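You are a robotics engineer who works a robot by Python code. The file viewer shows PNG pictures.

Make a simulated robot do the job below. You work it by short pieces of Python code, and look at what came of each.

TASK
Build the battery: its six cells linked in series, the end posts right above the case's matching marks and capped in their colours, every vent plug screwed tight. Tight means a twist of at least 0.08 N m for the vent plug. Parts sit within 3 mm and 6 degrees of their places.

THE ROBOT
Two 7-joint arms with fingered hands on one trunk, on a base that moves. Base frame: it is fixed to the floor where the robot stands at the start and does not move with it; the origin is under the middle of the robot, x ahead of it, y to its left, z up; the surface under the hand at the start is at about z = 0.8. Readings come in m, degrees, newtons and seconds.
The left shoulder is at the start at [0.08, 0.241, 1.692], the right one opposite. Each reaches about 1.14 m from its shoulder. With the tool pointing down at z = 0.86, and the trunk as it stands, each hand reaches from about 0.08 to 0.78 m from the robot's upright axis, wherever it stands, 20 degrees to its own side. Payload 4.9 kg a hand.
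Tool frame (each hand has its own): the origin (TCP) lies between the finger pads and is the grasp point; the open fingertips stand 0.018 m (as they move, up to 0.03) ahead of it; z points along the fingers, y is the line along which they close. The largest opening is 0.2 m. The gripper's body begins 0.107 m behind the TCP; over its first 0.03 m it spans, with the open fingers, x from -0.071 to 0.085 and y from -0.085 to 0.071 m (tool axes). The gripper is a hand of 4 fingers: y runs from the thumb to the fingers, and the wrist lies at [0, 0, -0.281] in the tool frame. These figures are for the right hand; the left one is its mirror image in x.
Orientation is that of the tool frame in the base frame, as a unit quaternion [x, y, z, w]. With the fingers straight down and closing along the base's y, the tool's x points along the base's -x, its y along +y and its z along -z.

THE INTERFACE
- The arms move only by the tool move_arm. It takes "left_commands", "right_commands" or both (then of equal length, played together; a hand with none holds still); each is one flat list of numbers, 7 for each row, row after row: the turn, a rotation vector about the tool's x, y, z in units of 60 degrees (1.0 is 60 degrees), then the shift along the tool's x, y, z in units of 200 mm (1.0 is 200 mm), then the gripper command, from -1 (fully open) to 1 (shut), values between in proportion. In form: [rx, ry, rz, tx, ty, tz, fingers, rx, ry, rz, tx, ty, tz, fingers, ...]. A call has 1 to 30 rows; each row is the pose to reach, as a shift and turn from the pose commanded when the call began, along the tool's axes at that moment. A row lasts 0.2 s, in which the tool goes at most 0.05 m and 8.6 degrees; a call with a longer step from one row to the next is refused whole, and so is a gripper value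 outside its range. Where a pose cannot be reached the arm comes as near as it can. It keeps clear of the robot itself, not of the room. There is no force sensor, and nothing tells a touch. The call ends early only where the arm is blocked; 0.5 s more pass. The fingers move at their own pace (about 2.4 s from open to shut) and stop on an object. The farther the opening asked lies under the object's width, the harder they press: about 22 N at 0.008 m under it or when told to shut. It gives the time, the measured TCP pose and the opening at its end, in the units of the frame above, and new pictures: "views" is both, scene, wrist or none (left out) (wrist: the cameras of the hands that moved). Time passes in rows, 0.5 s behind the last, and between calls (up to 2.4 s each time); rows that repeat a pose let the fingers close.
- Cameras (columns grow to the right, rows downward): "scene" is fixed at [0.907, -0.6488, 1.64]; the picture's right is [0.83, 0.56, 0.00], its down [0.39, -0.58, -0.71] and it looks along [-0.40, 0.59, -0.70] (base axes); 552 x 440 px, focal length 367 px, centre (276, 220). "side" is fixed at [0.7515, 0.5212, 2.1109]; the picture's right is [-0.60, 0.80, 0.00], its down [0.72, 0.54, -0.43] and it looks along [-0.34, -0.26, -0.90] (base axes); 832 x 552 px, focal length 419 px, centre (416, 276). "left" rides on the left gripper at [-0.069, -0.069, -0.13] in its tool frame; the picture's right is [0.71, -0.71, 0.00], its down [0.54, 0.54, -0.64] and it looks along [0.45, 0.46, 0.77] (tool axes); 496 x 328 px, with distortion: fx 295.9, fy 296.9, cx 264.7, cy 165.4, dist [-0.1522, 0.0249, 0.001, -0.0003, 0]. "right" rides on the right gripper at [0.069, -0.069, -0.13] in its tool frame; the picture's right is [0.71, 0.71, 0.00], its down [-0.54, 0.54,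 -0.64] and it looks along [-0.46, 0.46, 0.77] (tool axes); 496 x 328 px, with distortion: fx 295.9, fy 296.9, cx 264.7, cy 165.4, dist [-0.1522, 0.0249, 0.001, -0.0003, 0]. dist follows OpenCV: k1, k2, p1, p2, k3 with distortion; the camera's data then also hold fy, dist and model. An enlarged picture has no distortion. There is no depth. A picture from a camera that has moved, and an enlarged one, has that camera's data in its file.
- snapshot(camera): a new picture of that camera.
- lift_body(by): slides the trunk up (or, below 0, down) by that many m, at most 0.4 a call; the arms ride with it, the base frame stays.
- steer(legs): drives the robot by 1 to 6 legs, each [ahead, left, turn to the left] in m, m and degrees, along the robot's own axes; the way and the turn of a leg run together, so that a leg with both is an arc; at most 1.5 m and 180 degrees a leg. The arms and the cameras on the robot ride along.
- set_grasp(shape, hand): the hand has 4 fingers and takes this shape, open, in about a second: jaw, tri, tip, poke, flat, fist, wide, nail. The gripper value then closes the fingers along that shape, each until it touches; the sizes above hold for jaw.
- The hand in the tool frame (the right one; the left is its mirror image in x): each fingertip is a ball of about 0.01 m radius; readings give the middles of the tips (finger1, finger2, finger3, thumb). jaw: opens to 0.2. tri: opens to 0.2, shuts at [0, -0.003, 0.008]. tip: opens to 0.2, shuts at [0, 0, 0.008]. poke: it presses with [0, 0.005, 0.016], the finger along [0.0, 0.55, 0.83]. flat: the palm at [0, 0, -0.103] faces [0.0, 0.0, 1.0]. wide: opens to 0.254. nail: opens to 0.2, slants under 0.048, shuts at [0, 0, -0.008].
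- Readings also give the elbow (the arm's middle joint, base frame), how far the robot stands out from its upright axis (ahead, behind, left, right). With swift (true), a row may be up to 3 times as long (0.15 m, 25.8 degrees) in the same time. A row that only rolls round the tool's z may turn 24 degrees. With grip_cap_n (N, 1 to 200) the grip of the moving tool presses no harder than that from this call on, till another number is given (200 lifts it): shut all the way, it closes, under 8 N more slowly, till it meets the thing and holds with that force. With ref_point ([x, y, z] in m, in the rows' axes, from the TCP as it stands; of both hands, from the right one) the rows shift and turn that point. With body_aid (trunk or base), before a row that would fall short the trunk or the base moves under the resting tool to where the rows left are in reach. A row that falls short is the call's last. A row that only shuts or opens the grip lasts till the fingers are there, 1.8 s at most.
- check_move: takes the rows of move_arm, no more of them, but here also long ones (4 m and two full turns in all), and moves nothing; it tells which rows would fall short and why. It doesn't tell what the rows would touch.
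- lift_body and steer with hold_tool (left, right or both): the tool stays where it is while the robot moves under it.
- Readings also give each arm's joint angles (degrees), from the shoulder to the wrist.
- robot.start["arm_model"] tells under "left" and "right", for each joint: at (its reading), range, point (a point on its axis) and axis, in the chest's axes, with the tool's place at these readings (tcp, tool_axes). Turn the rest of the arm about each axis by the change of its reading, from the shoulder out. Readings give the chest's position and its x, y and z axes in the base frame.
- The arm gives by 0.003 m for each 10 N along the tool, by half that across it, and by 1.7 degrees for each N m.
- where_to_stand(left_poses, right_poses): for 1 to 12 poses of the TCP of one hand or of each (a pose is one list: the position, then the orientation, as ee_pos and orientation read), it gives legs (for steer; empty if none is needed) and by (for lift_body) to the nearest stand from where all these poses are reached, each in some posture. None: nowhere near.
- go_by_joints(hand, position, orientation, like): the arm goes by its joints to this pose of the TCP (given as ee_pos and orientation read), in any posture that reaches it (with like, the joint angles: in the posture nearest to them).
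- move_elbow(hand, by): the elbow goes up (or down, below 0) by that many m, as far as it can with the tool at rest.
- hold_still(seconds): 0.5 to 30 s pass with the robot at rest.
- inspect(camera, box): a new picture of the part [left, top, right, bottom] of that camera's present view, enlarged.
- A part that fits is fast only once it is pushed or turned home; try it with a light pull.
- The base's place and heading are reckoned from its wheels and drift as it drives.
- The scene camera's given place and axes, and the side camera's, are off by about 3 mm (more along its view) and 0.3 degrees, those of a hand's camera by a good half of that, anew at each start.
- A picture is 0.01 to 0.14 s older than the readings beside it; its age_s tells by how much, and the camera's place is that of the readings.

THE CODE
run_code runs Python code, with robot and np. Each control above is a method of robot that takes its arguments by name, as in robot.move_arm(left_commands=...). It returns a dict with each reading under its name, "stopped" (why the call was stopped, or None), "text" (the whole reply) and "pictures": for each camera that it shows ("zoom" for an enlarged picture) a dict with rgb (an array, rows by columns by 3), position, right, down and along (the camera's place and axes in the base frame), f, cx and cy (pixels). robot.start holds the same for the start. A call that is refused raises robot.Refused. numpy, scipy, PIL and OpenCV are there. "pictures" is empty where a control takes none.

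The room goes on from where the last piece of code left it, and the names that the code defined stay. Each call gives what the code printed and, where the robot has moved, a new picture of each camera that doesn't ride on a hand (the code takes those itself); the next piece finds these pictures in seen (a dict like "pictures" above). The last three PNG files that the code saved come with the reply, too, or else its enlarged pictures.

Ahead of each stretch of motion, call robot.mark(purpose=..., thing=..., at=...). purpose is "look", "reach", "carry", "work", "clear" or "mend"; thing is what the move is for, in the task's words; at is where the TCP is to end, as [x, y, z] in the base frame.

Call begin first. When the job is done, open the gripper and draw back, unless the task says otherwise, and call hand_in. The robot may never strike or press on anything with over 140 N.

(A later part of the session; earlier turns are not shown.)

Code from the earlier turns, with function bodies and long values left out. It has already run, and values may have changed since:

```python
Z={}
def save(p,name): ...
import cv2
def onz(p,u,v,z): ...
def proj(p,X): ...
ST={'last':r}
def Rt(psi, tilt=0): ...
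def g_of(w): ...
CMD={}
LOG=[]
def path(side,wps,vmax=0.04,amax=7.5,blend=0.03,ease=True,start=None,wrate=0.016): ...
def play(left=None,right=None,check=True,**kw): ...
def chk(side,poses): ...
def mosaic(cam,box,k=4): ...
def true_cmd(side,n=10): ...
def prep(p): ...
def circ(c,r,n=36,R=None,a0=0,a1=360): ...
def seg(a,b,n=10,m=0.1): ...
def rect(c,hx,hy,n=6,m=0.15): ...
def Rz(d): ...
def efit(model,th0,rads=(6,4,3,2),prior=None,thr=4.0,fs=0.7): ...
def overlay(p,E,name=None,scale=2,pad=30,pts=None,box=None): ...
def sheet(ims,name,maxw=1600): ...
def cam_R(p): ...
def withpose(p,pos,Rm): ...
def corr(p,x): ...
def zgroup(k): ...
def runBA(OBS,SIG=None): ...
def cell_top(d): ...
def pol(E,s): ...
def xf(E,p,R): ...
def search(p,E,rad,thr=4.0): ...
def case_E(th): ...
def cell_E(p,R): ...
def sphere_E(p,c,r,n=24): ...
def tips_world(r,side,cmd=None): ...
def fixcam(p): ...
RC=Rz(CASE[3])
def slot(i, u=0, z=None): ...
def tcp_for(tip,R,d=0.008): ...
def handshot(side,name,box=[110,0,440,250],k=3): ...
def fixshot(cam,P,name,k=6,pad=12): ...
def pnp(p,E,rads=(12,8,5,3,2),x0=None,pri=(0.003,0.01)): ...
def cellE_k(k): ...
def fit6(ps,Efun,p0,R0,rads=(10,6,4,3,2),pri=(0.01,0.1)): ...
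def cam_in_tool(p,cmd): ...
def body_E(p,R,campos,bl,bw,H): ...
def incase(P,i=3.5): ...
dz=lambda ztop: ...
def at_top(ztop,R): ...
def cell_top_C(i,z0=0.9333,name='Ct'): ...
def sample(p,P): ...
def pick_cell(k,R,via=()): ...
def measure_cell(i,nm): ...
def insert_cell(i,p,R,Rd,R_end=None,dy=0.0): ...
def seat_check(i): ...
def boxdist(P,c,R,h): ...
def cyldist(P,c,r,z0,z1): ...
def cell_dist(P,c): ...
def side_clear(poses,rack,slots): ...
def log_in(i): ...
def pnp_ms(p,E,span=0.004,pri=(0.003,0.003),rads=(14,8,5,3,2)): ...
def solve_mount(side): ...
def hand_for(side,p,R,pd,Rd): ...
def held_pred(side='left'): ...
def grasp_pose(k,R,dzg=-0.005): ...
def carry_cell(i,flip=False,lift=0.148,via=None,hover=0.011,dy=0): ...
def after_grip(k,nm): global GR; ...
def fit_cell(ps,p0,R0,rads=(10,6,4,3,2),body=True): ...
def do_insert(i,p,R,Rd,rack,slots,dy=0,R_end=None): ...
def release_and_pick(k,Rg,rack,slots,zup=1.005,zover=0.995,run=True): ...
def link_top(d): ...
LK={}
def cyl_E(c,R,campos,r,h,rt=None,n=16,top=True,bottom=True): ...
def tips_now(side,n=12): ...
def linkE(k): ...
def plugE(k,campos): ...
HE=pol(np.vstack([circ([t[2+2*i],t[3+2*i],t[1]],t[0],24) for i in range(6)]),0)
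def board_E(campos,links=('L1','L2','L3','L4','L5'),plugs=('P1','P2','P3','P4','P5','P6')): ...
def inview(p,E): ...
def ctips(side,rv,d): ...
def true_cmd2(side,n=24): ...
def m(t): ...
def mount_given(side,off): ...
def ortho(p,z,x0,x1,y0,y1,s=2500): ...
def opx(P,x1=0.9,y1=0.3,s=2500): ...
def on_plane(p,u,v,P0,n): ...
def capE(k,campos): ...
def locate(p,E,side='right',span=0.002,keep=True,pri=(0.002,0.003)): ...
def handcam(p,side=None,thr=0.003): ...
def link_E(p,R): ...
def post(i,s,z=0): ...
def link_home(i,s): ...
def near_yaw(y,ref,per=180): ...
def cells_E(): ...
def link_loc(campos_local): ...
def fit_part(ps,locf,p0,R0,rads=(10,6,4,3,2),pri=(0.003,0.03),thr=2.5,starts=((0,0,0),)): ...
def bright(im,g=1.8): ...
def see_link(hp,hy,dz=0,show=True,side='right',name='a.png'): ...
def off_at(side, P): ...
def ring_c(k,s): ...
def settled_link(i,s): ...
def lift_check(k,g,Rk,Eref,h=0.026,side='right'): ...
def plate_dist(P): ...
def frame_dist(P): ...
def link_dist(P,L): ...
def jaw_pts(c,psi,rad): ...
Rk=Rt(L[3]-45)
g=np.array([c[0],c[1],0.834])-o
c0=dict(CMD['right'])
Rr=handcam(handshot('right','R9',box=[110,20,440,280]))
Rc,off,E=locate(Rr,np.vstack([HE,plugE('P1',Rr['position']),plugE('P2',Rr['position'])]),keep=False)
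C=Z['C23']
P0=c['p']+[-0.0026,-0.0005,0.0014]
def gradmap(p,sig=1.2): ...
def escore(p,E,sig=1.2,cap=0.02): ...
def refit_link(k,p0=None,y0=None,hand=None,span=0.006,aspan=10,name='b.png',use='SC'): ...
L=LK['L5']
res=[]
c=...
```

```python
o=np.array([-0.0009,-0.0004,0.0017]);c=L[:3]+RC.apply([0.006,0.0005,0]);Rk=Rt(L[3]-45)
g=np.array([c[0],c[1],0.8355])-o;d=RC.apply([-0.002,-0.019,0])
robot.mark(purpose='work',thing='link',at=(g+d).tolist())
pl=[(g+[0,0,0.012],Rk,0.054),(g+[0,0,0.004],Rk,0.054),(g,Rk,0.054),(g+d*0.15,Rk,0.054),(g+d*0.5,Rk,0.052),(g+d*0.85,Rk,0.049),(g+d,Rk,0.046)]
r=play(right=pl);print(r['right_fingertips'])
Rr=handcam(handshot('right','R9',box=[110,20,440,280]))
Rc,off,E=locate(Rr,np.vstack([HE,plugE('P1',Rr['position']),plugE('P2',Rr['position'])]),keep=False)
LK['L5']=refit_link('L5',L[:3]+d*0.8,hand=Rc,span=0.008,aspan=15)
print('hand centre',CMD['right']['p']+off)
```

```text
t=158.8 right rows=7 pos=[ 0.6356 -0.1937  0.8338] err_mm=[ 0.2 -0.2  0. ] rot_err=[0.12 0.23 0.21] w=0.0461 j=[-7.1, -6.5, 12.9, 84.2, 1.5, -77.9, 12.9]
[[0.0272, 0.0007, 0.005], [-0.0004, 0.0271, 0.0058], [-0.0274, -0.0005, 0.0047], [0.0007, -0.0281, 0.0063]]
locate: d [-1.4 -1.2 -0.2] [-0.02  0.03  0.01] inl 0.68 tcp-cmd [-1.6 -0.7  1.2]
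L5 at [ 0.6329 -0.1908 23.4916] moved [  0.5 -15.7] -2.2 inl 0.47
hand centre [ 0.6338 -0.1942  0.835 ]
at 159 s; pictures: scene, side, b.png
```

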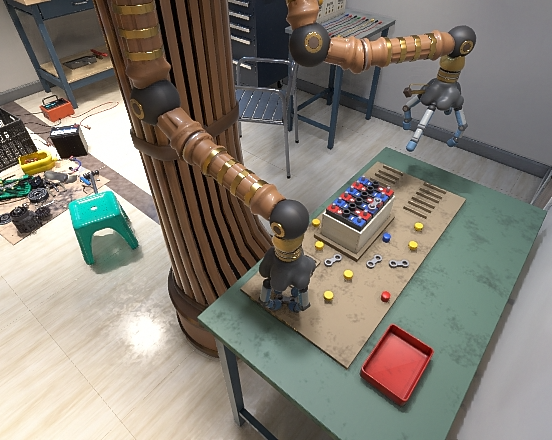

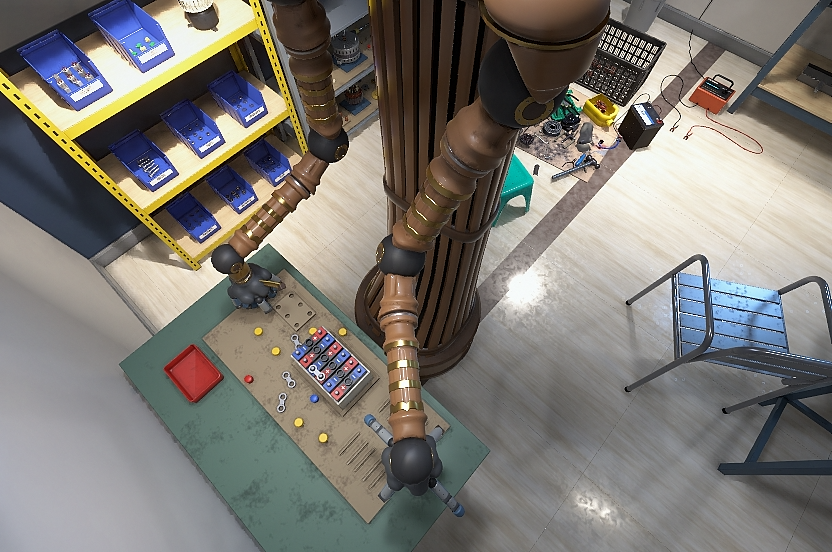

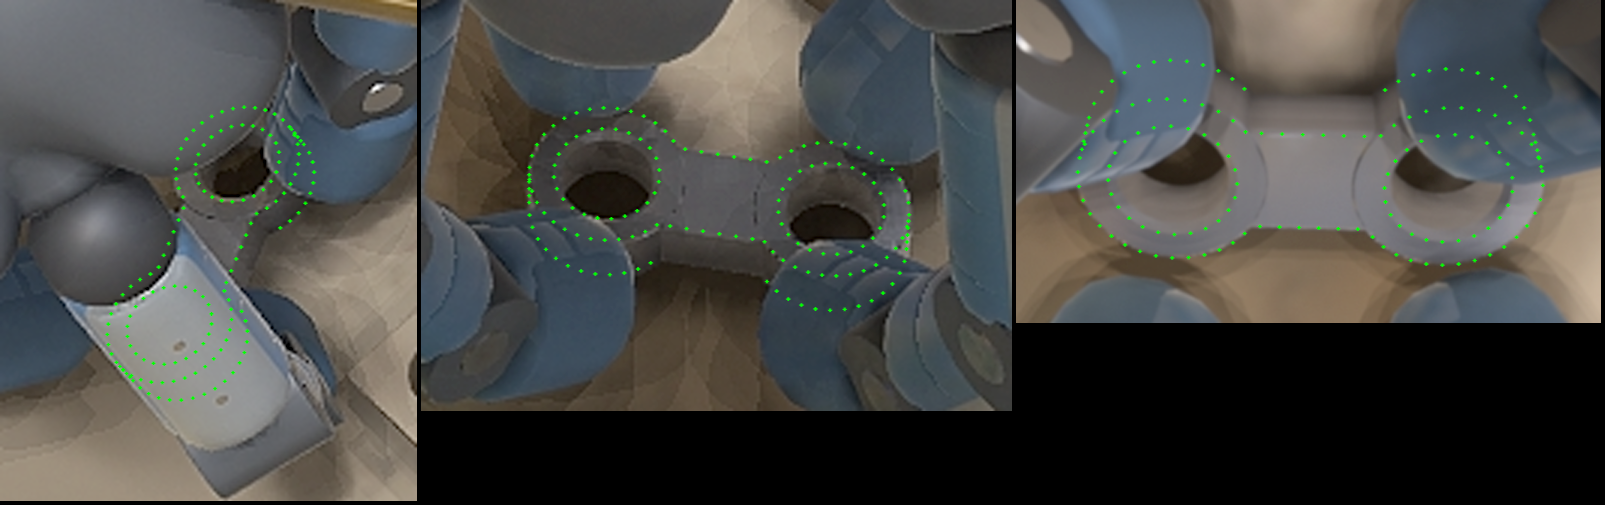

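```python
L=LK['L5'];o=np.array([-0.0015,-0.0007,0.0013]);Rk=Rt(L[3]-45);g=np.array([L[0],L[1],0.8305])-o
robot.mark(purpose='reach',thing='link',at=g.tolist())
r=play(right=[(g+[0,0,0.003],Rk,0.046),(g,Rk,0.046)]);print(r['right_fingertips'])
r=play(right=[(g,Rk,0.0),(g,Rk,0.0),(g,Rk,0.0)],grip_cap_n=8);print(r['right_fingertips'])
g_=g+[0,0,0.002]
r=play(right=[(g_,Rk,0.0)]);print(r['right_fingertips'])
p,R,off=lift_check('L5',g_,Rk,lambda c:np.vstack([HE,plugE('P1',c),plugE('P2',c),linkE('L3')]),h=0.02)
```

```text
t=159.7 right rows=2 pos=[ 0.6332 -0.1899  0.831 ] err_mm=[-1.2  0.2  1.8] rot_err=[-0.    0.41  0.06] w=0.0461 j=[-7.2, -6.4, 12.4, 83.5, 1.4, -77.5, 15.7]
[[0.0306, 0.0004, 0.0071], [-0.0002, 0.0309, 0.0061], [-0.0311, 0.0002, 0.0066], [-0.0002, -0.0315, 0.0063]]
t=160.8 right rows=3 pos=[ 0.6346 -0.1888  0.8322] err_mm=[0.2 1.3 3. ] rot_err=[-0.16  0.44  0.06] w=0.032 j=[-7.2, -6.4, 12.4, 83.7, 1.3, -77.6, 15.9]
[[0.0253, -0.0005, 0.0073], [-0.0006, 0.0257, 0.0077], [-0.0269, 0.0009, 0.0083], [0.0006, -0.0257, 0.0083]]
t=161.5 right rows=1 pos=[ 0.6342 -0.1895  0.8338] err_mm=[-0.2  0.6  2.6] rot_err=[0.12 0.22 0.16] w=0.0325 j=[-7.2, -6.5, 12.4, 83.9, 1.5, -77.7, 15.7]
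[[0.0211, -0.002, 0.0059], [-0.0025, 0.0196, 0.005], [-0.0191, -0.0005, 0.0048], [0.0001, -0.0203, 0.0049]]
t=162.8 right rows=4 pos=[ 0.634  -0.1904  0.8502] err_mm=[-0.4 -0.3 -1. ] rot_err=[-0.1   0.35  0.  ] w=0.0177 j=[-7.1, -7.3, 12.3, 87.4, 1.6, -80.4, 15.9]
[[0.0188, -0.0006, 0.0085], [0.0, 0.0184, 0.0083], [-0.02, 0.0003, 0.0074], [-0.0008, -0.0196, 0.0082]]
locate: d [-0.9 -1.2 -0.2] [-0.05  0.07  0.2 ] inl 0.88 tcp-cmd [-1.  -0.7  1.2]
in hand [-0.8  0.5  1.7] [-9.9 -0.  -6.5] 0.24
at 163 s; pictures: scene, side, a.png
```

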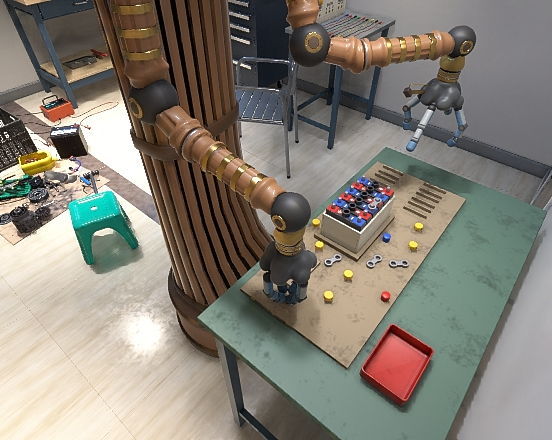

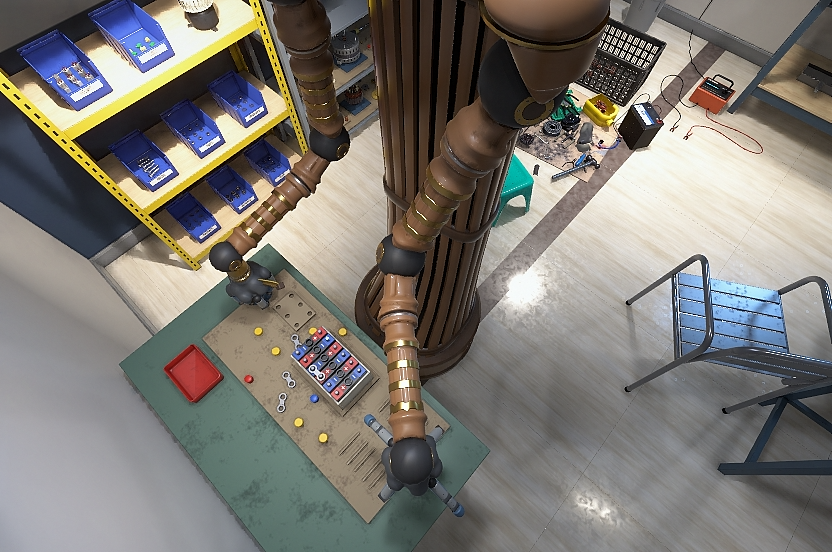

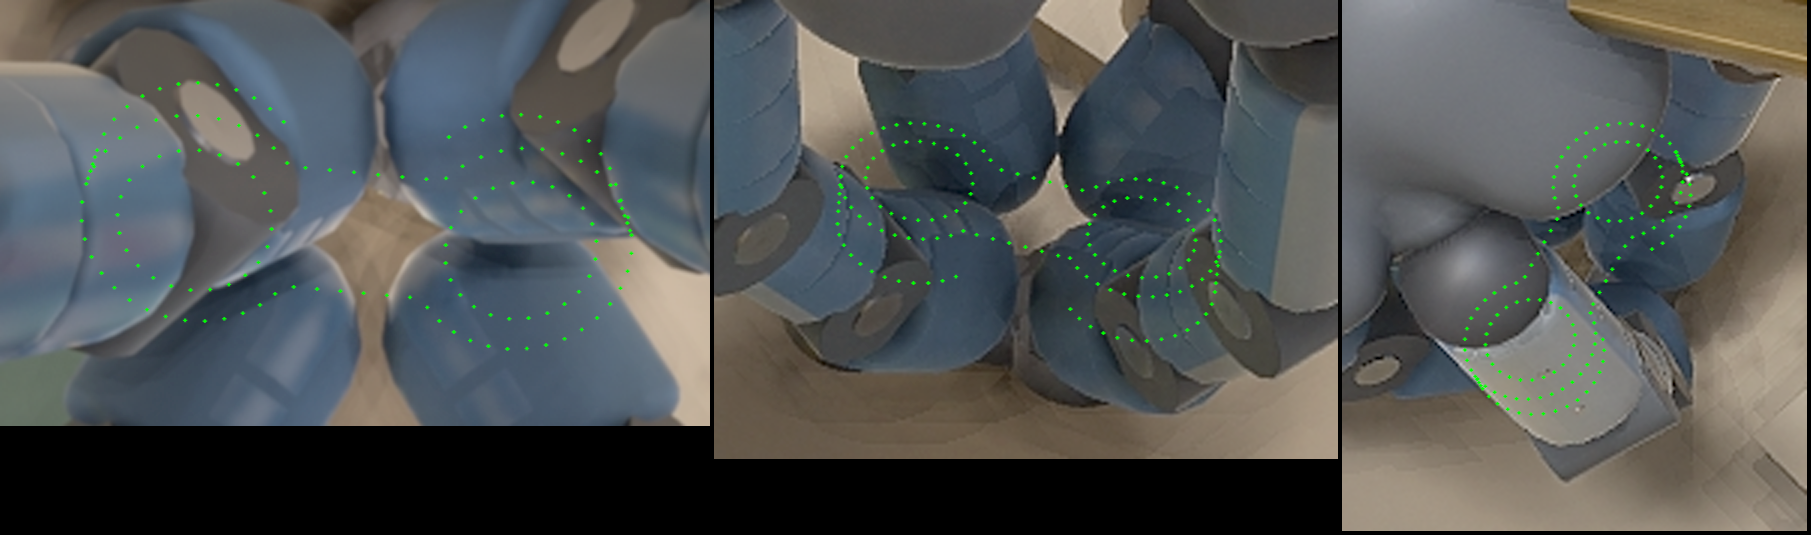

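```python
a=robot.snapshot(camera='scene');b=robot.snapshot(camera='side')
from PIL import Image
Image.fromarray(a['pictures']['scene']['rgb']).resize((1104,880)).save('a.png')
Image.fromarray(b['pictures']['side']['rgb']).resize((1248,828)).save('b.png')
print(ST['last']['text'][:2500])
```

```text
t: 162.8
left_ee_pos: [0.7394, 0.5005, 1.0009]
left_orientation: [0.744, 0.669, 0.0, 0.002]
left_grip_width: 0.1269
left_shape: tip
left_fingertips: [[-0.1453, -0.0001, -0.0115], [0.0001, 0.074, 0.0084], [0.1457, -0.0002, -0.0128], [0.0001, -0.0725, 0.0079]]
left_joint angles: [-44.4, 25.4, 85.6, 92.6, -25.1, -94.2, -48.7]
left_elbow: [0.4196, 0.2324, 1.2888]
right_ee_pos: [0.634, -0.1904, 0.8502]
right_orientation: [0.827, 0.563, -0.003, -0.001]
right_grip_width: 0.0177
right_shape: jaw
right_fingertips: [[0.0188, -0.0006, 0.0085], [0.0, 0.0184, 0.0083], [-0.02, 0.0003, 0.0074], [-0.0008, -0.0196, 0.0082]]
right_joint angles: [-7.1, -7.3, 12.3, 87.4, 1.6, -80.4, 15.9]
right_elbow: [0.2338, -0.1505, 1.2441]
right joints allow a turn about the tool's z of: [160.0, -190.0]
trunk travel left (down, up): [-0.71, 0.13]
robot x, y, heading: [0.1704, 0.1018, -0.1]
stands out: [0.677, 0.3, 0.561, 0.363]
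chest position: [0.1765, 0.1008, 1.6917]
chest axes: [[1.0, -0.0028, -0.003], [0.0028, 1.0, 0.0001], [0.003, -0.0001, 1.0]]
at 163 s; pictures: a.png, b.png
```

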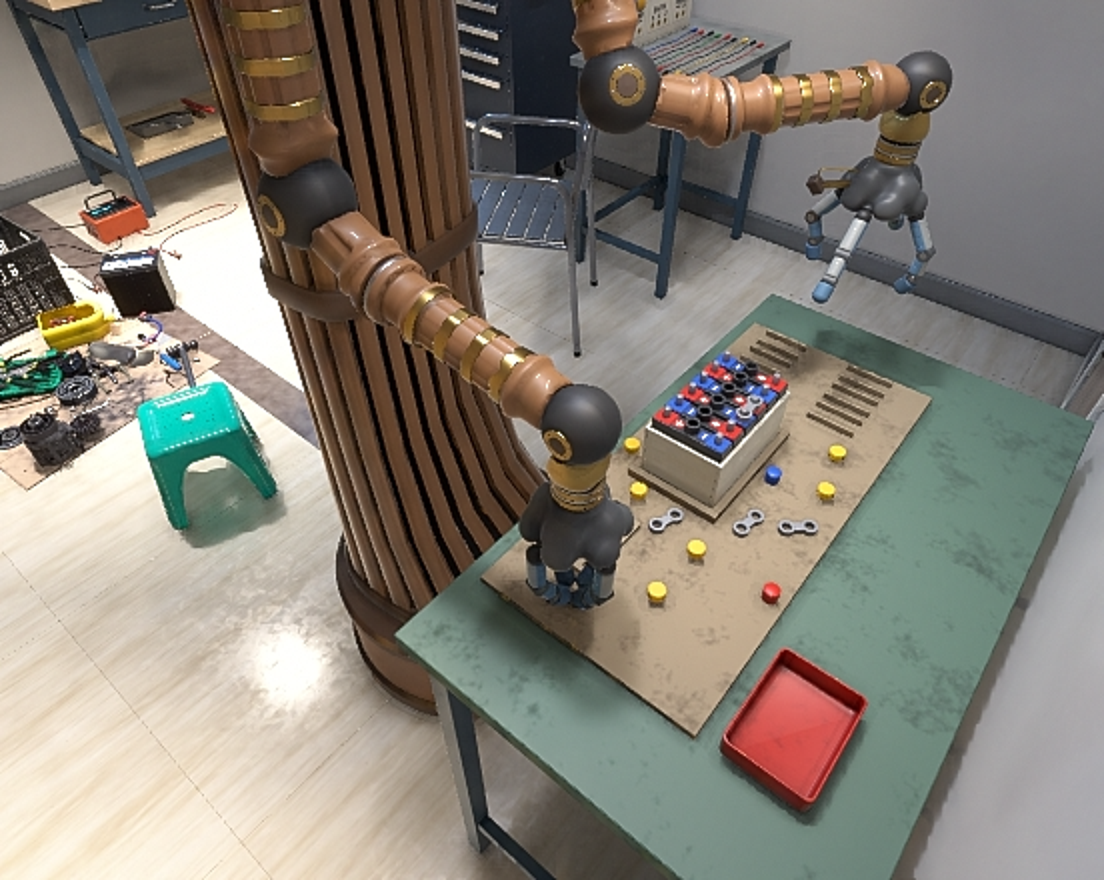

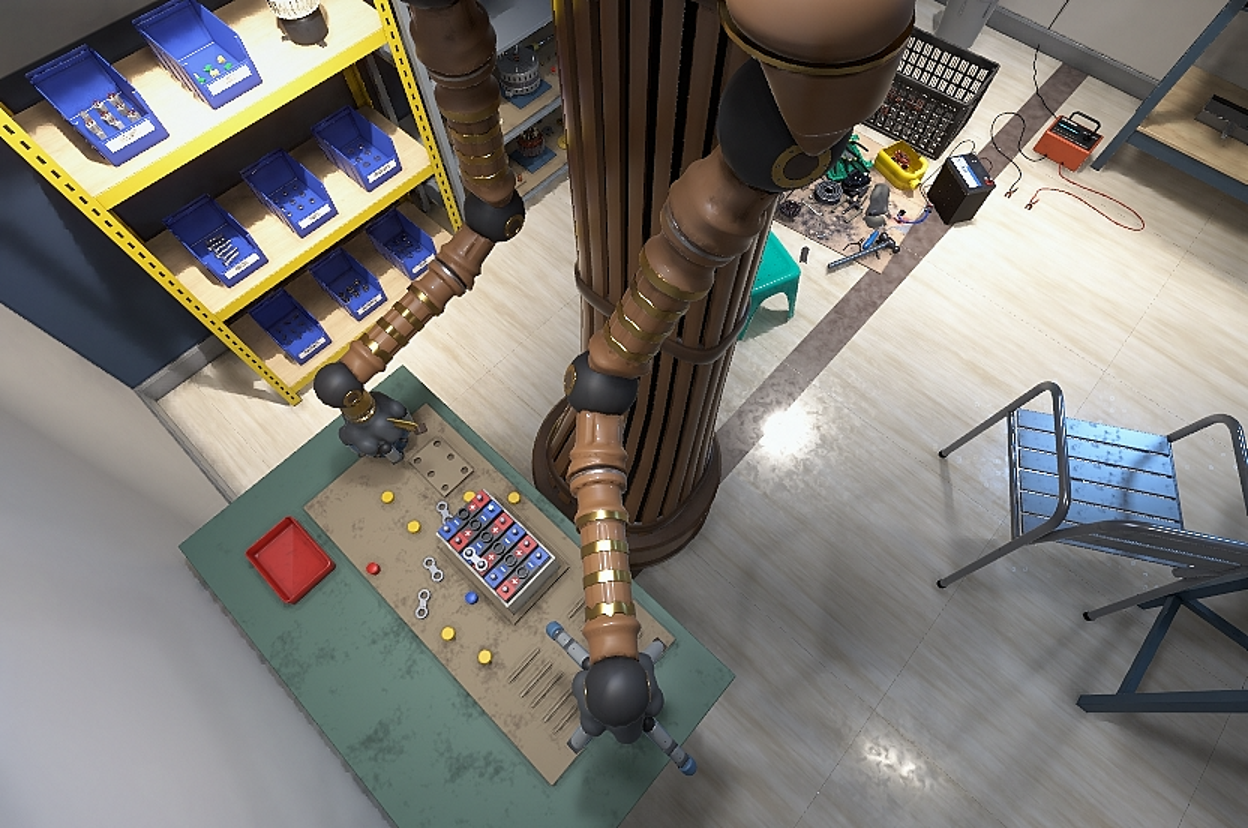

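```python
g=np.array([0.634,-0.191,0.885])
robot.mark(purpose='mend',thing='link',at=g.tolist())
play(right=path('right',[(g,Rt(-66.5),0.08)],blend=0.012))
r=robot.set_grasp(shape='tip',hand='right');ST['last']=r;CMD['right']['w']=0.2
print(r['right_fingertips'],r['right_ee_pos'])
Rr=handcam(handshot('right','Rx',box=[110,0,440,280]))
Rc,off,E=locate(Rr,np.r_[HE,plugE('P1',Rr['position'])],keep=False)
LK['L5']=refit_link('L5',hand=Rc,span=0.008,aspan=15)
sheet([bright(overlay(Rc,E,scale=1.2,pad=200),1.3)],'a.png')
p0=robot.start['pictures']['scene']
print([onz(p0,np.array(u),0.8163) for u in([241,290],[348,367],[465,199])])
```

```text
t=165.1 right rows=7 pos=[ 0.6342 -0.1913  0.886 ] err_mm=[ 0.2 -0.3  1. ] rot_err=[-0.02  0.11 -0.07] w=0.0708 j=[-2.9, -8.4, 8.6, 93.3, 1.2, -84.9, 60.7]
[[0.1375, 0.0002, -0.0062], [0.0005, 0.1083, 0.0098], [-0.1359, 0.0002, -0.0043], [0.0008, -0.1089, 0.0085]] [0.6344, -0.1913, 0.8859]
locate: d [-1.7 -0.4  0.3] [-0.02  0.05  0.08] inl 0.92 tcp-cmd [-1.8  0.1  1.6]
L5 at [ 0.6246 -0.1936 23.7396] moved [-8.3 -2.8] 0.2 inl 0.73
Traceback (most recent call last):
  File "code92", line 12, in <module>
    print([onz(p0,np.array(u),0.8163) for u in([241,290],[348,367],[465,199])])
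           ~~~^^^^^^^^^^^^^^^^^^^^^^^
TypeError: onz() missing 1 required positional argument: 'z'
at 166 s; pictures: scene, side, b.png, a.png
```

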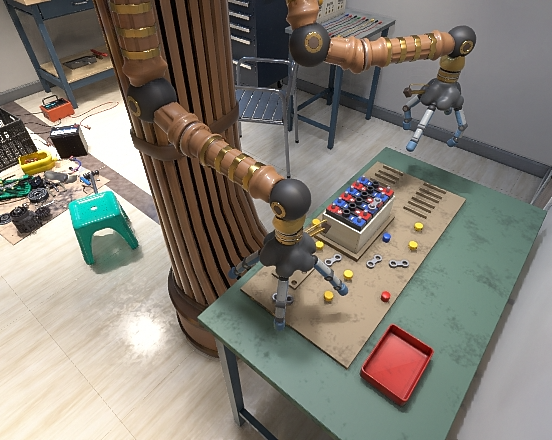

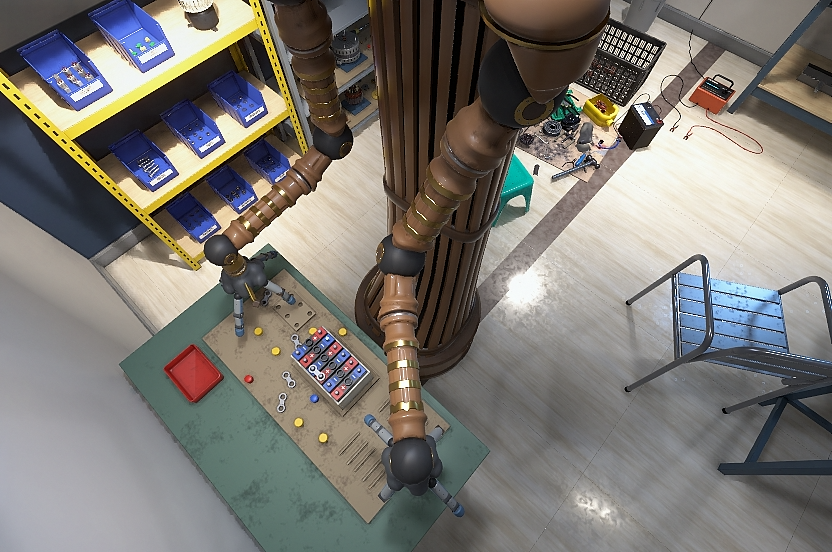

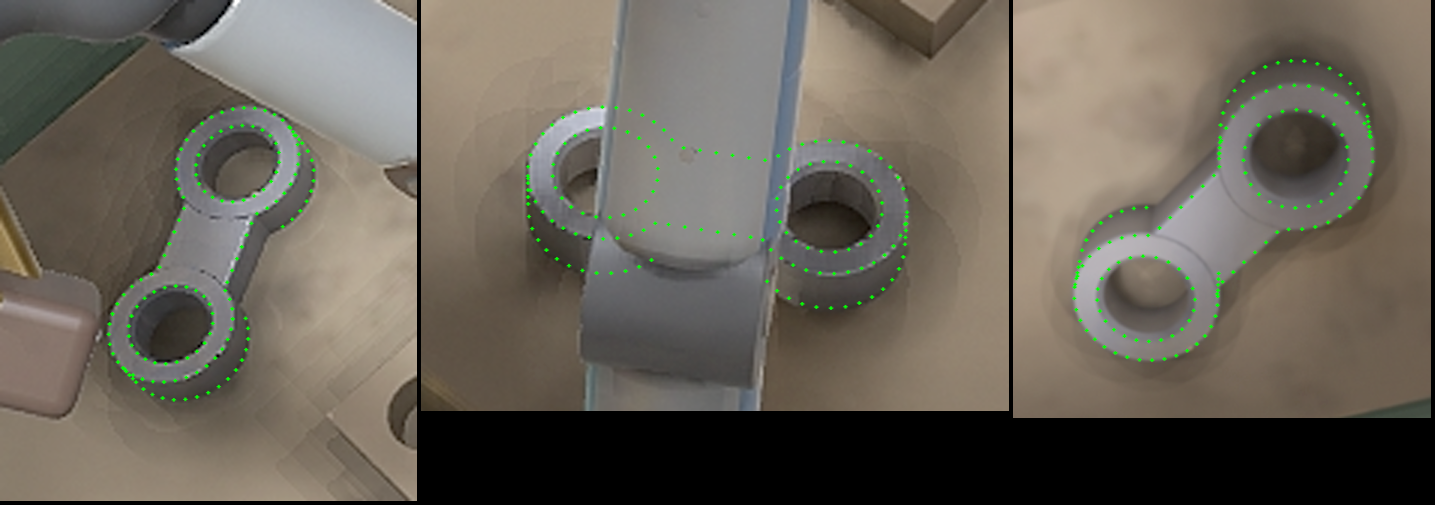

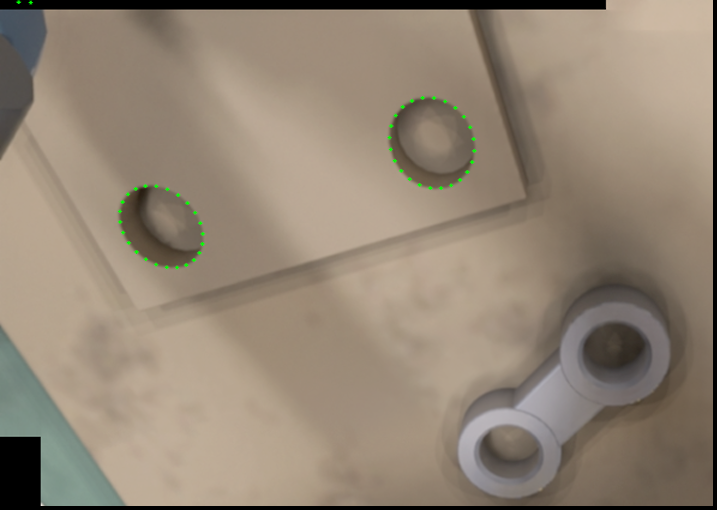

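```python
p0=fixcam(robot.start['pictures']['scene'])
print([np.round(onz(p0,u[0],u[1],0.8163),4) for u in([241,290],[348,367],[465,199])])
for i,s in((1,1),(5,1),(2,-1),(4,-1)):print(i,link_home(i,s))
```

```text
[array([ 0.5153, -0.2312,  0.8163]), array([ 0.8456, -0.2609,  0.8163]), array([0.9206, 0.4848, 0.8163])]
1 (array([0.7032, 0.0812, 0.9439]), np.float64(85.03779701397787))
5 (array([0.7172, 0.2118, 0.9439]), np.float64(83.17262704256035))
2 (array([0.6232, 0.1226, 0.9437]), np.float64(82.38163070671669))
4 (array([0.6298, 0.1882, 0.9437]), np.float64(83.2598338000194))
at 166 s; pictures: none, as the robot has not moved
```

```python
def waist_pick(k,psi,off,side='right',pre=None,w=0.024,cap=8,h=0.026):
    L=LK[k];Rk=Rt(psi);g=np.array([L[0],L[1],0.834])-off
    robot.mark(purpose='reach',thing='link',at=g.tolist())
    wps=(pre or [])+[(g+[0,0,0.018],Rk,w)]
    ps=path(side,wps,blend=0.008)
    ps+=[(g+[0,0,z],Rk,w) for z in(0.014,0.009,0.004,0.0,-0.0025)]
    r=play(**{side:ps});print(r[side+'_fingertips'])
    return g,Rk
def waist_close(g,Rk,side='right',cap=8):
    robot.mark(purpose='reach',thing='link',at=g.tolist())
    r=play(**{side:[(g+[0,0,-0.0025],Rk,0.0)]},grip_cap_n=cap);print(r[side+'_fingertips'])
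    return r
offL=np.array([-0.0015,-0.0002,0.0015])
g5,R5=waist_pick('L5',LK['L5'][3]-90,offL)
Rr=handshot('right','Rx',box=[150,40,420,260]);save(bright(Rr['rgb'],1.3),'a.png')
```

```text
t=170.1 right rows=17 pos=[ 0.6273 -0.1947  0.8313] err_mm=[ 1.2 -1.3  1.3] rot_err=[ 0.09  0.14 -0.2 ] w=0.0264 j=[-2.5, -7.5, 8.8, 84.6, 1.2, -77.1, 59.9]
[[0.1434, -0.0003, -0.0111], [-0.0003, 0.0193, 0.0072], [-0.1415, -0.0003, -0.0091], [0.0002, -0.022, 0.0066]]
Traceback (most recent call last):
  File "code94", line 16, in <module>
    Rr=handshot('right','Rx',box=[150,40,420,260]);save(bright(Rr['rgb'],1.3),'a.png')
                                                   ~~~~^^^^^^^^^^^^^^^^^^^^^^^^^^^^^^^
  File "code3", line 2, in save
    Image.fromarray(np.asarray(p['rgb']).astype(np.uint8)).save(name)
                               ~^^^^^^^
IndexError: only integers, slices (`:`), ellipsis (`...`), numpy.newaxis (`None`) and integer or boolean arrays are valid indices
at 170 s; pictures: scene, side, 968_zoom.png, 969_zoom.png, 970_zoom.png
```

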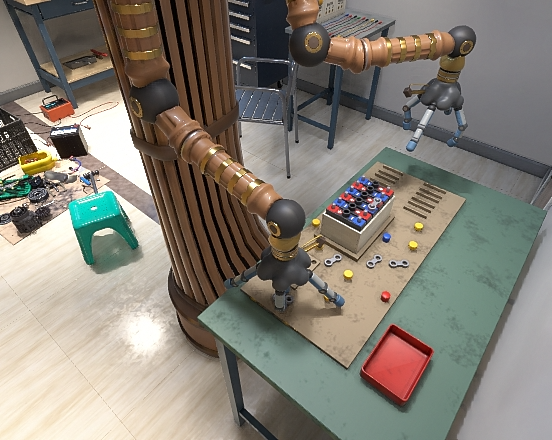

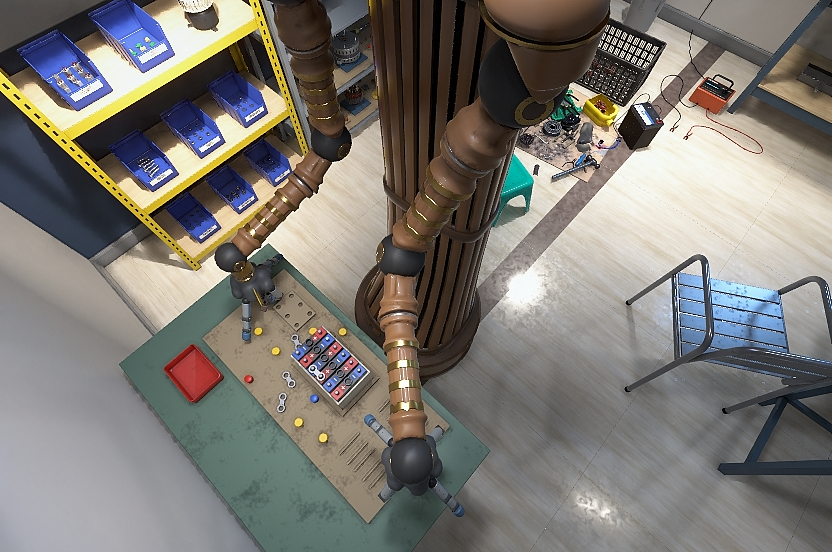

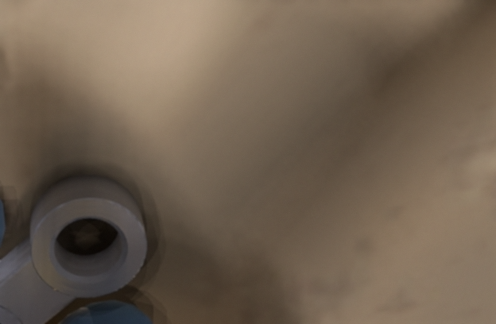

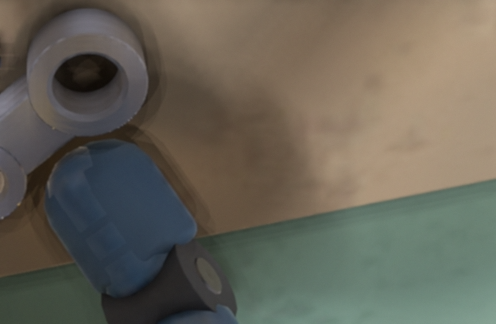

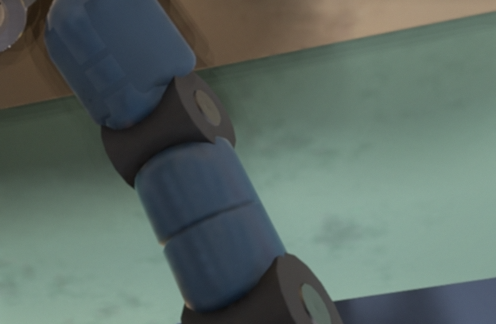

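```python
r=waist_close(g5,R5)
robot.mark(purpose='carry',thing='link',at=(g5+[0,0,0.026]).tolist())
r=play(right=[(g5+[0,0,z],R5,0.0) for z in(-0.001,0,0,0.006,0.014,0.026)]);print(r['right_fingertips'])
def in_hand(k,h,Eref,side='right'):
    Rr=handcam(handshot(side,'Rx',box=[110,20,440,280]))
    Rc,off,E=locate(Rr,Eref(Rr['position']),side=side,keep=False)
    p0=LK[k][:3]+[0,0,h]
    C=fixshot('scene',[p0+[-0.04,-0.03,0.02],p0+[0.04,0.03,-0.02]],'Cx');S=fixshot('side',[p0+[-0.04,-0.03,0.02],p0+[0.04,0.03,-0.02]],'Sx')
    p,R,inl,mm=fit_part([Rc,C,S],link_loc,p0,Rz(LK[k][3]),rads=(14,9,5,3,2),pri=(0.003,0.08),starts=((0,0,0),(0,0,-0.003),(0,0,0.002)))
    print('in hand',np.round((p-p0)*1000,1),np.round((Rz(-LK[k][3])*R).as_euler('xyz',degrees=True),1),round(inl,2))
    sheet([bright(overlay(c,E,scale=s,pad=40),1.4) for (c,E),s in zip(mm,(2,3,3))],'a.png',1900)
    return p,R,off
pl5,Rl5,off5=in_hand('L5',0.026,lambda c:HE)
```

```text
t=171.0 right rows=1 pos=[ 0.6271 -0.1947  0.8312] err_mm=[ 1.  -1.3  1.2] rot_err=[-0.02  0.11 -0.2 ] w=0.0212 j=[-2.6, -7.5, 8.8, 84.7, 1.1, -77.1, 59.9]
[[0.1282, 0.0006, 0.0003], [0.0002, 0.0125, 0.0046], [-0.1295, -0.0003, 0.0008], [-0.0002, -0.0185, 0.0058]]
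t=172.7 right rows=6 pos=[ 0.6252 -0.1926  0.8585] err_mm=[-0.9  0.8  0. ] rot_err=[ 0.09  0.14 -0.2 ] w=0.0023 j=[-2.5, -8.6, 8.6, 89.8, 1.3, -81.1, 60.2]
[[0.1444, -0.0009, -0.0132], [-0.0003, 0.0102, 0.0096], [-0.1457, 0.0, -0.0126], [0.0006, -0.013, 0.0084]]
locate: d [-1.5 -0.6  0.3] [-0.02  0.02 -0.08] inl 1.0 tcp-cmd [-1.7 -0.2  1.6]
in hand [-0.8  0.4  1.9] [ 1.8 -1.   1.6] 0.26
at 173 s; pictures: scene, side, a.png
```

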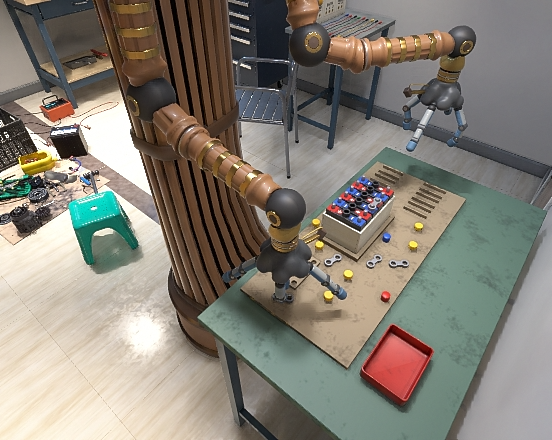

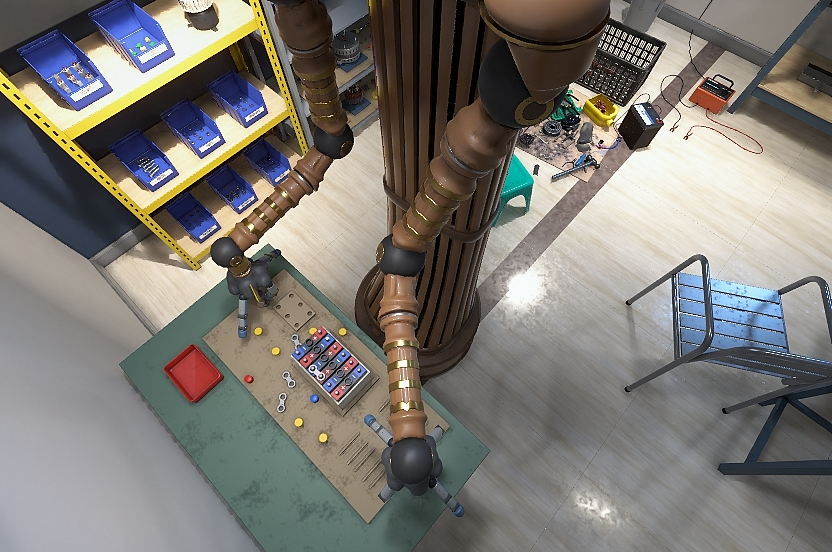

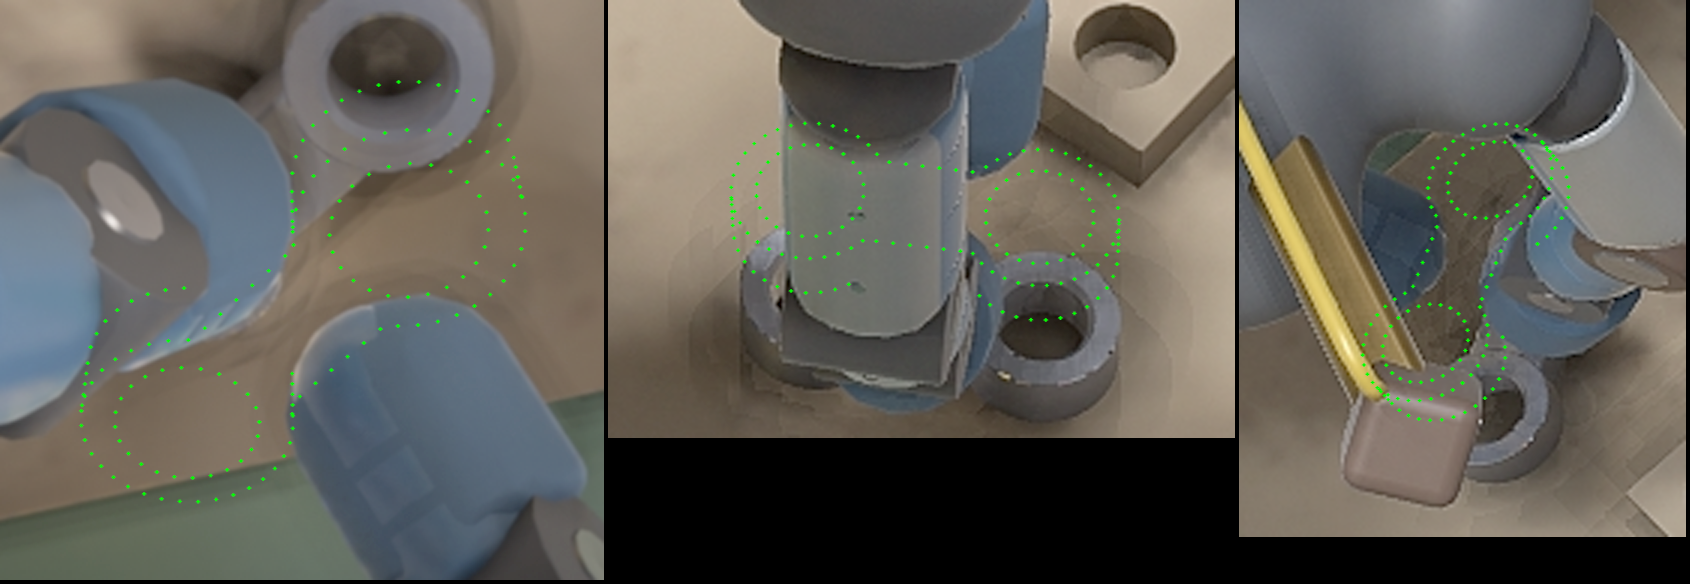

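```python
for l in LOG:
    if l[0]>95: print(l[0],l[1],np.round(l[2],4),np.round((l[3]-l[2])*1000,1),l[5])
z=robot.inspect(camera='right',box=[215,80,330,160]);save(z['pictures']['zoom'],'a.png')
from PIL import Image,ImageEnhance
im=Image.open('a.png');ImageEnhance.Brightness(im.resize((im.width*2,im.height*2),Image.LANCZOS)).enhance(1.4).save('a.png')
p=LK['L2'][:3];C=fixshot('scene',[p+[-0.035,-0.03,0.01],p+[0.035,0.03,-0.02]],'Cx',pad=4)
p=LK['L3'][:3];C2=fixshot('scene',[p+[-0.025,-0.035,0.01],p+[0.025,0.035,-0.02]],'Cx',pad=4)
ims=[Image.fromarray(np.asarray(c['rgb']).astype(np.uint8)) for c in(C,C2)]
sheet([bright(i.resize((i.width*4,i.height*4),Image.LANCZOS),1.2) for i in ims],'b.png')
```

```text
95.9 left [0.6789 0.2363 1.0228] [-0.1 -1.   0.9] 0.1087
97.4 left [0.6789 0.2363 0.9339] [-0.7 -0.4  2.4] 0.1087
99.5 left [0.6789 0.2363 0.9339] [-0.2 -0.6  0.7] 0.1269
102.6 left [0.74 0.5  1.  ] [-0.3  0.3  0. ] 0.1269
106.4 right [ 0.6369 -0.1686  0.884 ] [-0.1 -0.1  0.1] 0.0452
111.0 right [ 0.7472 -0.2306  0.8648] [ 0.4  0.7 -2.1] 0.031
112.1 right [ 0.7466 -0.2295  0.8335] [-0.6 -0.6 -0.4] 0.0264
113.6 right [ 0.7466 -0.2295  0.8335] [-0.5 -0.7  0.1] 0.0082
115.3 right [ 0.7466 -0.2295  0.8305] [ 0.1 -0.2  0.7] 0.0212
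116.0 right [ 0.7466 -0.2295  0.8305] [-1.1 -0.2  1.5] 0.0074
117.7 right [ 0.7466 -0.2295  0.8595] [0.4 0.2 0.3] 0.0113
121.1 right [0.7108 0.1473 0.9717] [-0.6  1.5  0.6] 0.0113
122.5 right [0.7126 0.1495 0.9481] [-0.3  0.6  2.5] 0.0115
123.0 right [0.7126 0.1495 0.9441] [0.6 0.6 5.3] 0.0123
123.9 right [0.7126 0.1495 0.9526] [0.4 0.2 0.9] 0.0119
126.1 right [0.7126 0.1495 0.9506] [ 0.3 -0.6  0.1] 0.0222
127.8 right [0.7126 0.1495 0.9551] [ 0.3 -0.7  0.1] 0.0052
129.1 right [0.7126 0.1495 0.9441] [ 0.3  0.6 12.1] 0.0062
130.9 right [0.7126 0.1495 0.9506] [-0.7 -1.3 -0.5] 0.0206
132.8 right [0.7126 0.1495 0.9541] [-0.1 -1.4  1.1] 0.0084
134.5 right [0.7126 0.1495 0.9508] [ 0.2 -0.3 -0.2] 0.0226
139.2 right [ 0.6216 -0.1789  0.8333] [-0.5 -1.5  1.5] 0.0178
141.0 right [ 0.6216 -0.1789  0.8321] [-0.5  0.2 -0.5] 0.0334
142.5 right [ 0.6216 -0.1789  0.8321] [-0.7  0.9 -0.1] 0.0181
143.8 right [ 0.6216 -0.1789  0.8581] [-0.7  1.5  1. ] 0.0045
148.0 right [ 0.6363 -0.1702  0.8522] [0.3 0.1 0.3] 0.0507
151.9 right [ 0.6507 -0.1767  0.8465] [ 0.8 -0.5  0.9] 0.046
152.9 right [ 0.6409 -0.1713  0.8327] [-0.2  1.   0.2] 0.051
154.2 right [ 0.6409 -0.1713  0.8327] [0.3 0.9 0.5] 0.0325
155.5 right [ 0.6409 -0.1713  0.8527] [-0.3  0.1 -0.6] 0.0235
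156.9 right [ 0.6409 -0.1713  0.8527] [ 0.6  1.5 -0.5] 0.0497
158.8 right [ 0.6354 -0.1935  0.8338] [ 0.2 -0.2  0. ] 0.0461
159.7 right [ 0.6344 -0.1901  0.8292] [-1.2  0.2  1.8] 0.0461
160.8 right [ 0.6344 -0.1901  0.8292] [0.2 1.3 3. ] 0.032
161.5 right [ 0.6344 -0.1901  0.8312] [-0.2  0.6  2.6] 0.0325
162.8 right [ 0.6344 -0.1901  0.8512] [-0.4 -0.3 -1. ] 0.0177
165.1 right [ 0.634 -0.191  0.885] [ 0.2 -0.3  1. ] 0.0708
170.1 right [ 0.6261 -0.1934  0.83  ] [ 1.2 -1.3  1.3] 0.0264
171.0 right [ 0.6261 -0.1934  0.83  ] [ 1.  -1.3  1.2] 0.0212
172.7 right [ 0.6261 -0.1934  0.8585] [-0.9  0.8  0. ] 0.0023
at 173 s; pictures: a.png
```

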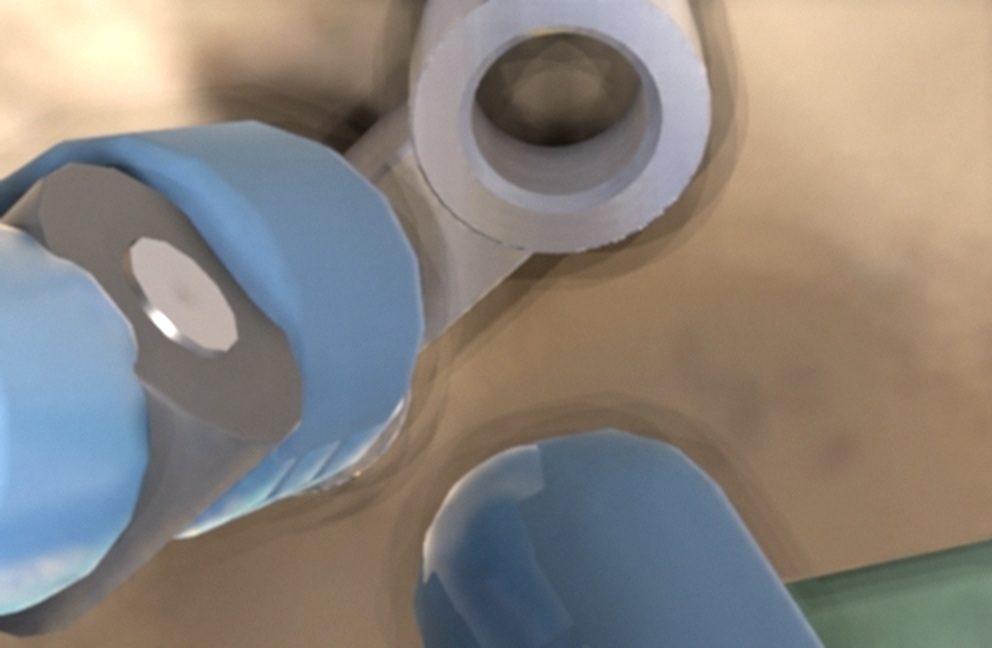

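```python
Rr=handcam(handshot('right','Rx',box=[110,0,440,280]))
Rc,off,E=locate(Rr,HE,keep=False)
LK['L5']=refit_link('L5',hand=Rc,span=0.005,aspan=7.5)
```

```text
locate: d [-1.5 -0.6  0.4] [-0.02  0.02 -0.08] inl 1.0 tcp-cmd [-1.7 -0.2  1.7]
L5 at [ 0.6238 -0.1912 24.9316] moved [-0.8  2.5] 1.2 inl 0.48
at 173 s; pictures: b.png
```

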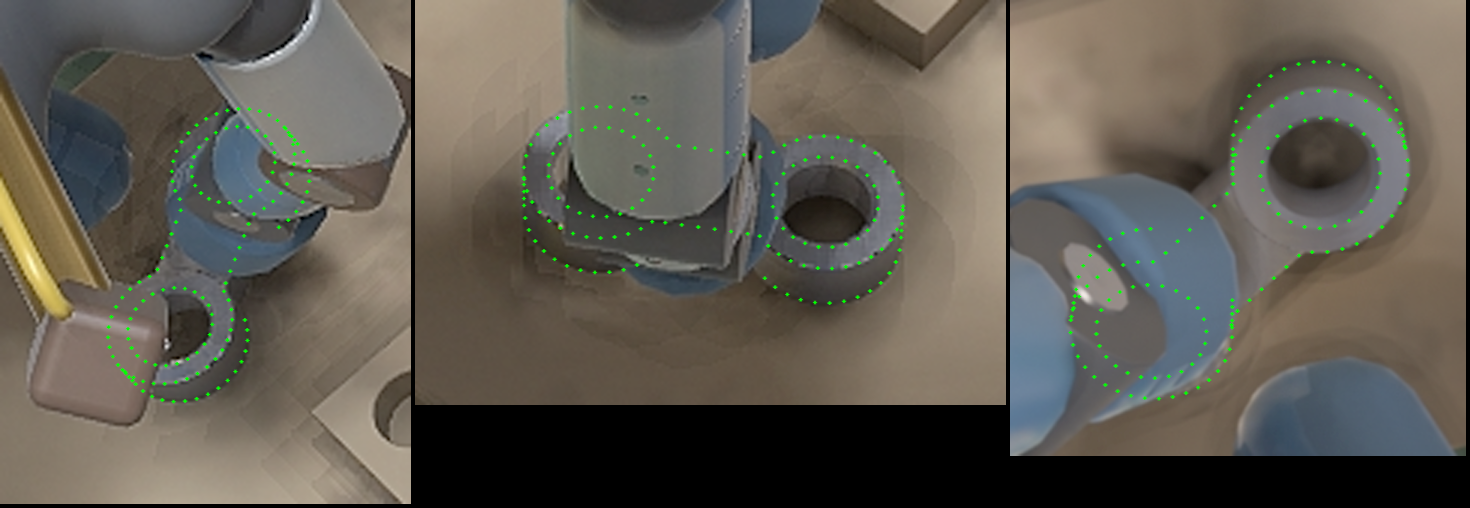

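```python
offL=np.array([-0.0017,-0.0002,0.0016])
R5=Rt(LK['L5'][3]-90);g5=np.array([LK['L5'][0],LK['L5'][1],0.8342])-offL
robot.mark(purpose='mend',thing='link',at=g5.tolist())
r=play(right=[(g5+[0,0,z],R5,w) for z,w in((0.023,0.016),(0.018,0.022),(0.012,0.022),(0.006,0.022),(0.002,0.022),(0,0.022))],grip_cap_n=12);print(r['right_fingertips'])
r=play(right=[(g5,R5,0.008)]);print(r['right_fingertips'])
print(np.round(tips_now('right')*1000,1))
Rr=handshot('right','Rx',box=[190,90,360,230],k=4);save(Rr,'a.png')
```

```text
t=174.2 right rows=6 pos=[ 0.6238 -0.1897  0.8332] err_mm=[-1.7  1.3  0.6] rot_err=[-0.16  0.2  -0.11] w=0.0225 j=[-2.7, -7.7, 8.5, 85.3, 1.1, -77.6, 59.0]
[[0.1462, 0.0003, -0.013], [0.0, 0.0214, 0.0082], [-0.1457, 0.0, -0.0126], [0.0001, -0.0206, 0.0088]]
t=175.5 right rows=1 pos=[ 0.6242 -0.1925  0.8329] err_mm=[-1.3 -1.5  0.3] rot_err=[-0.14  0.09 -0.11] w=0.0121 j=[-2.6, -7.8, 8.5, 85.4, 1.1, -77.6, 59.0]
[[0.1383, -0.0004, -0.0072], [0.0002, 0.0123, 0.0068], [-0.1415, -0.0007, -0.0092], [0.0009, -0.014, 0.0072]]
[[ 138.    -0.2   -6.9]
 [   0.1   11.8    7.1]
 [-140.9   -0.1   -8.9]
 [   0.   -14.2    7.1]]
at 176 s; pictures: scene, side, a.png
```

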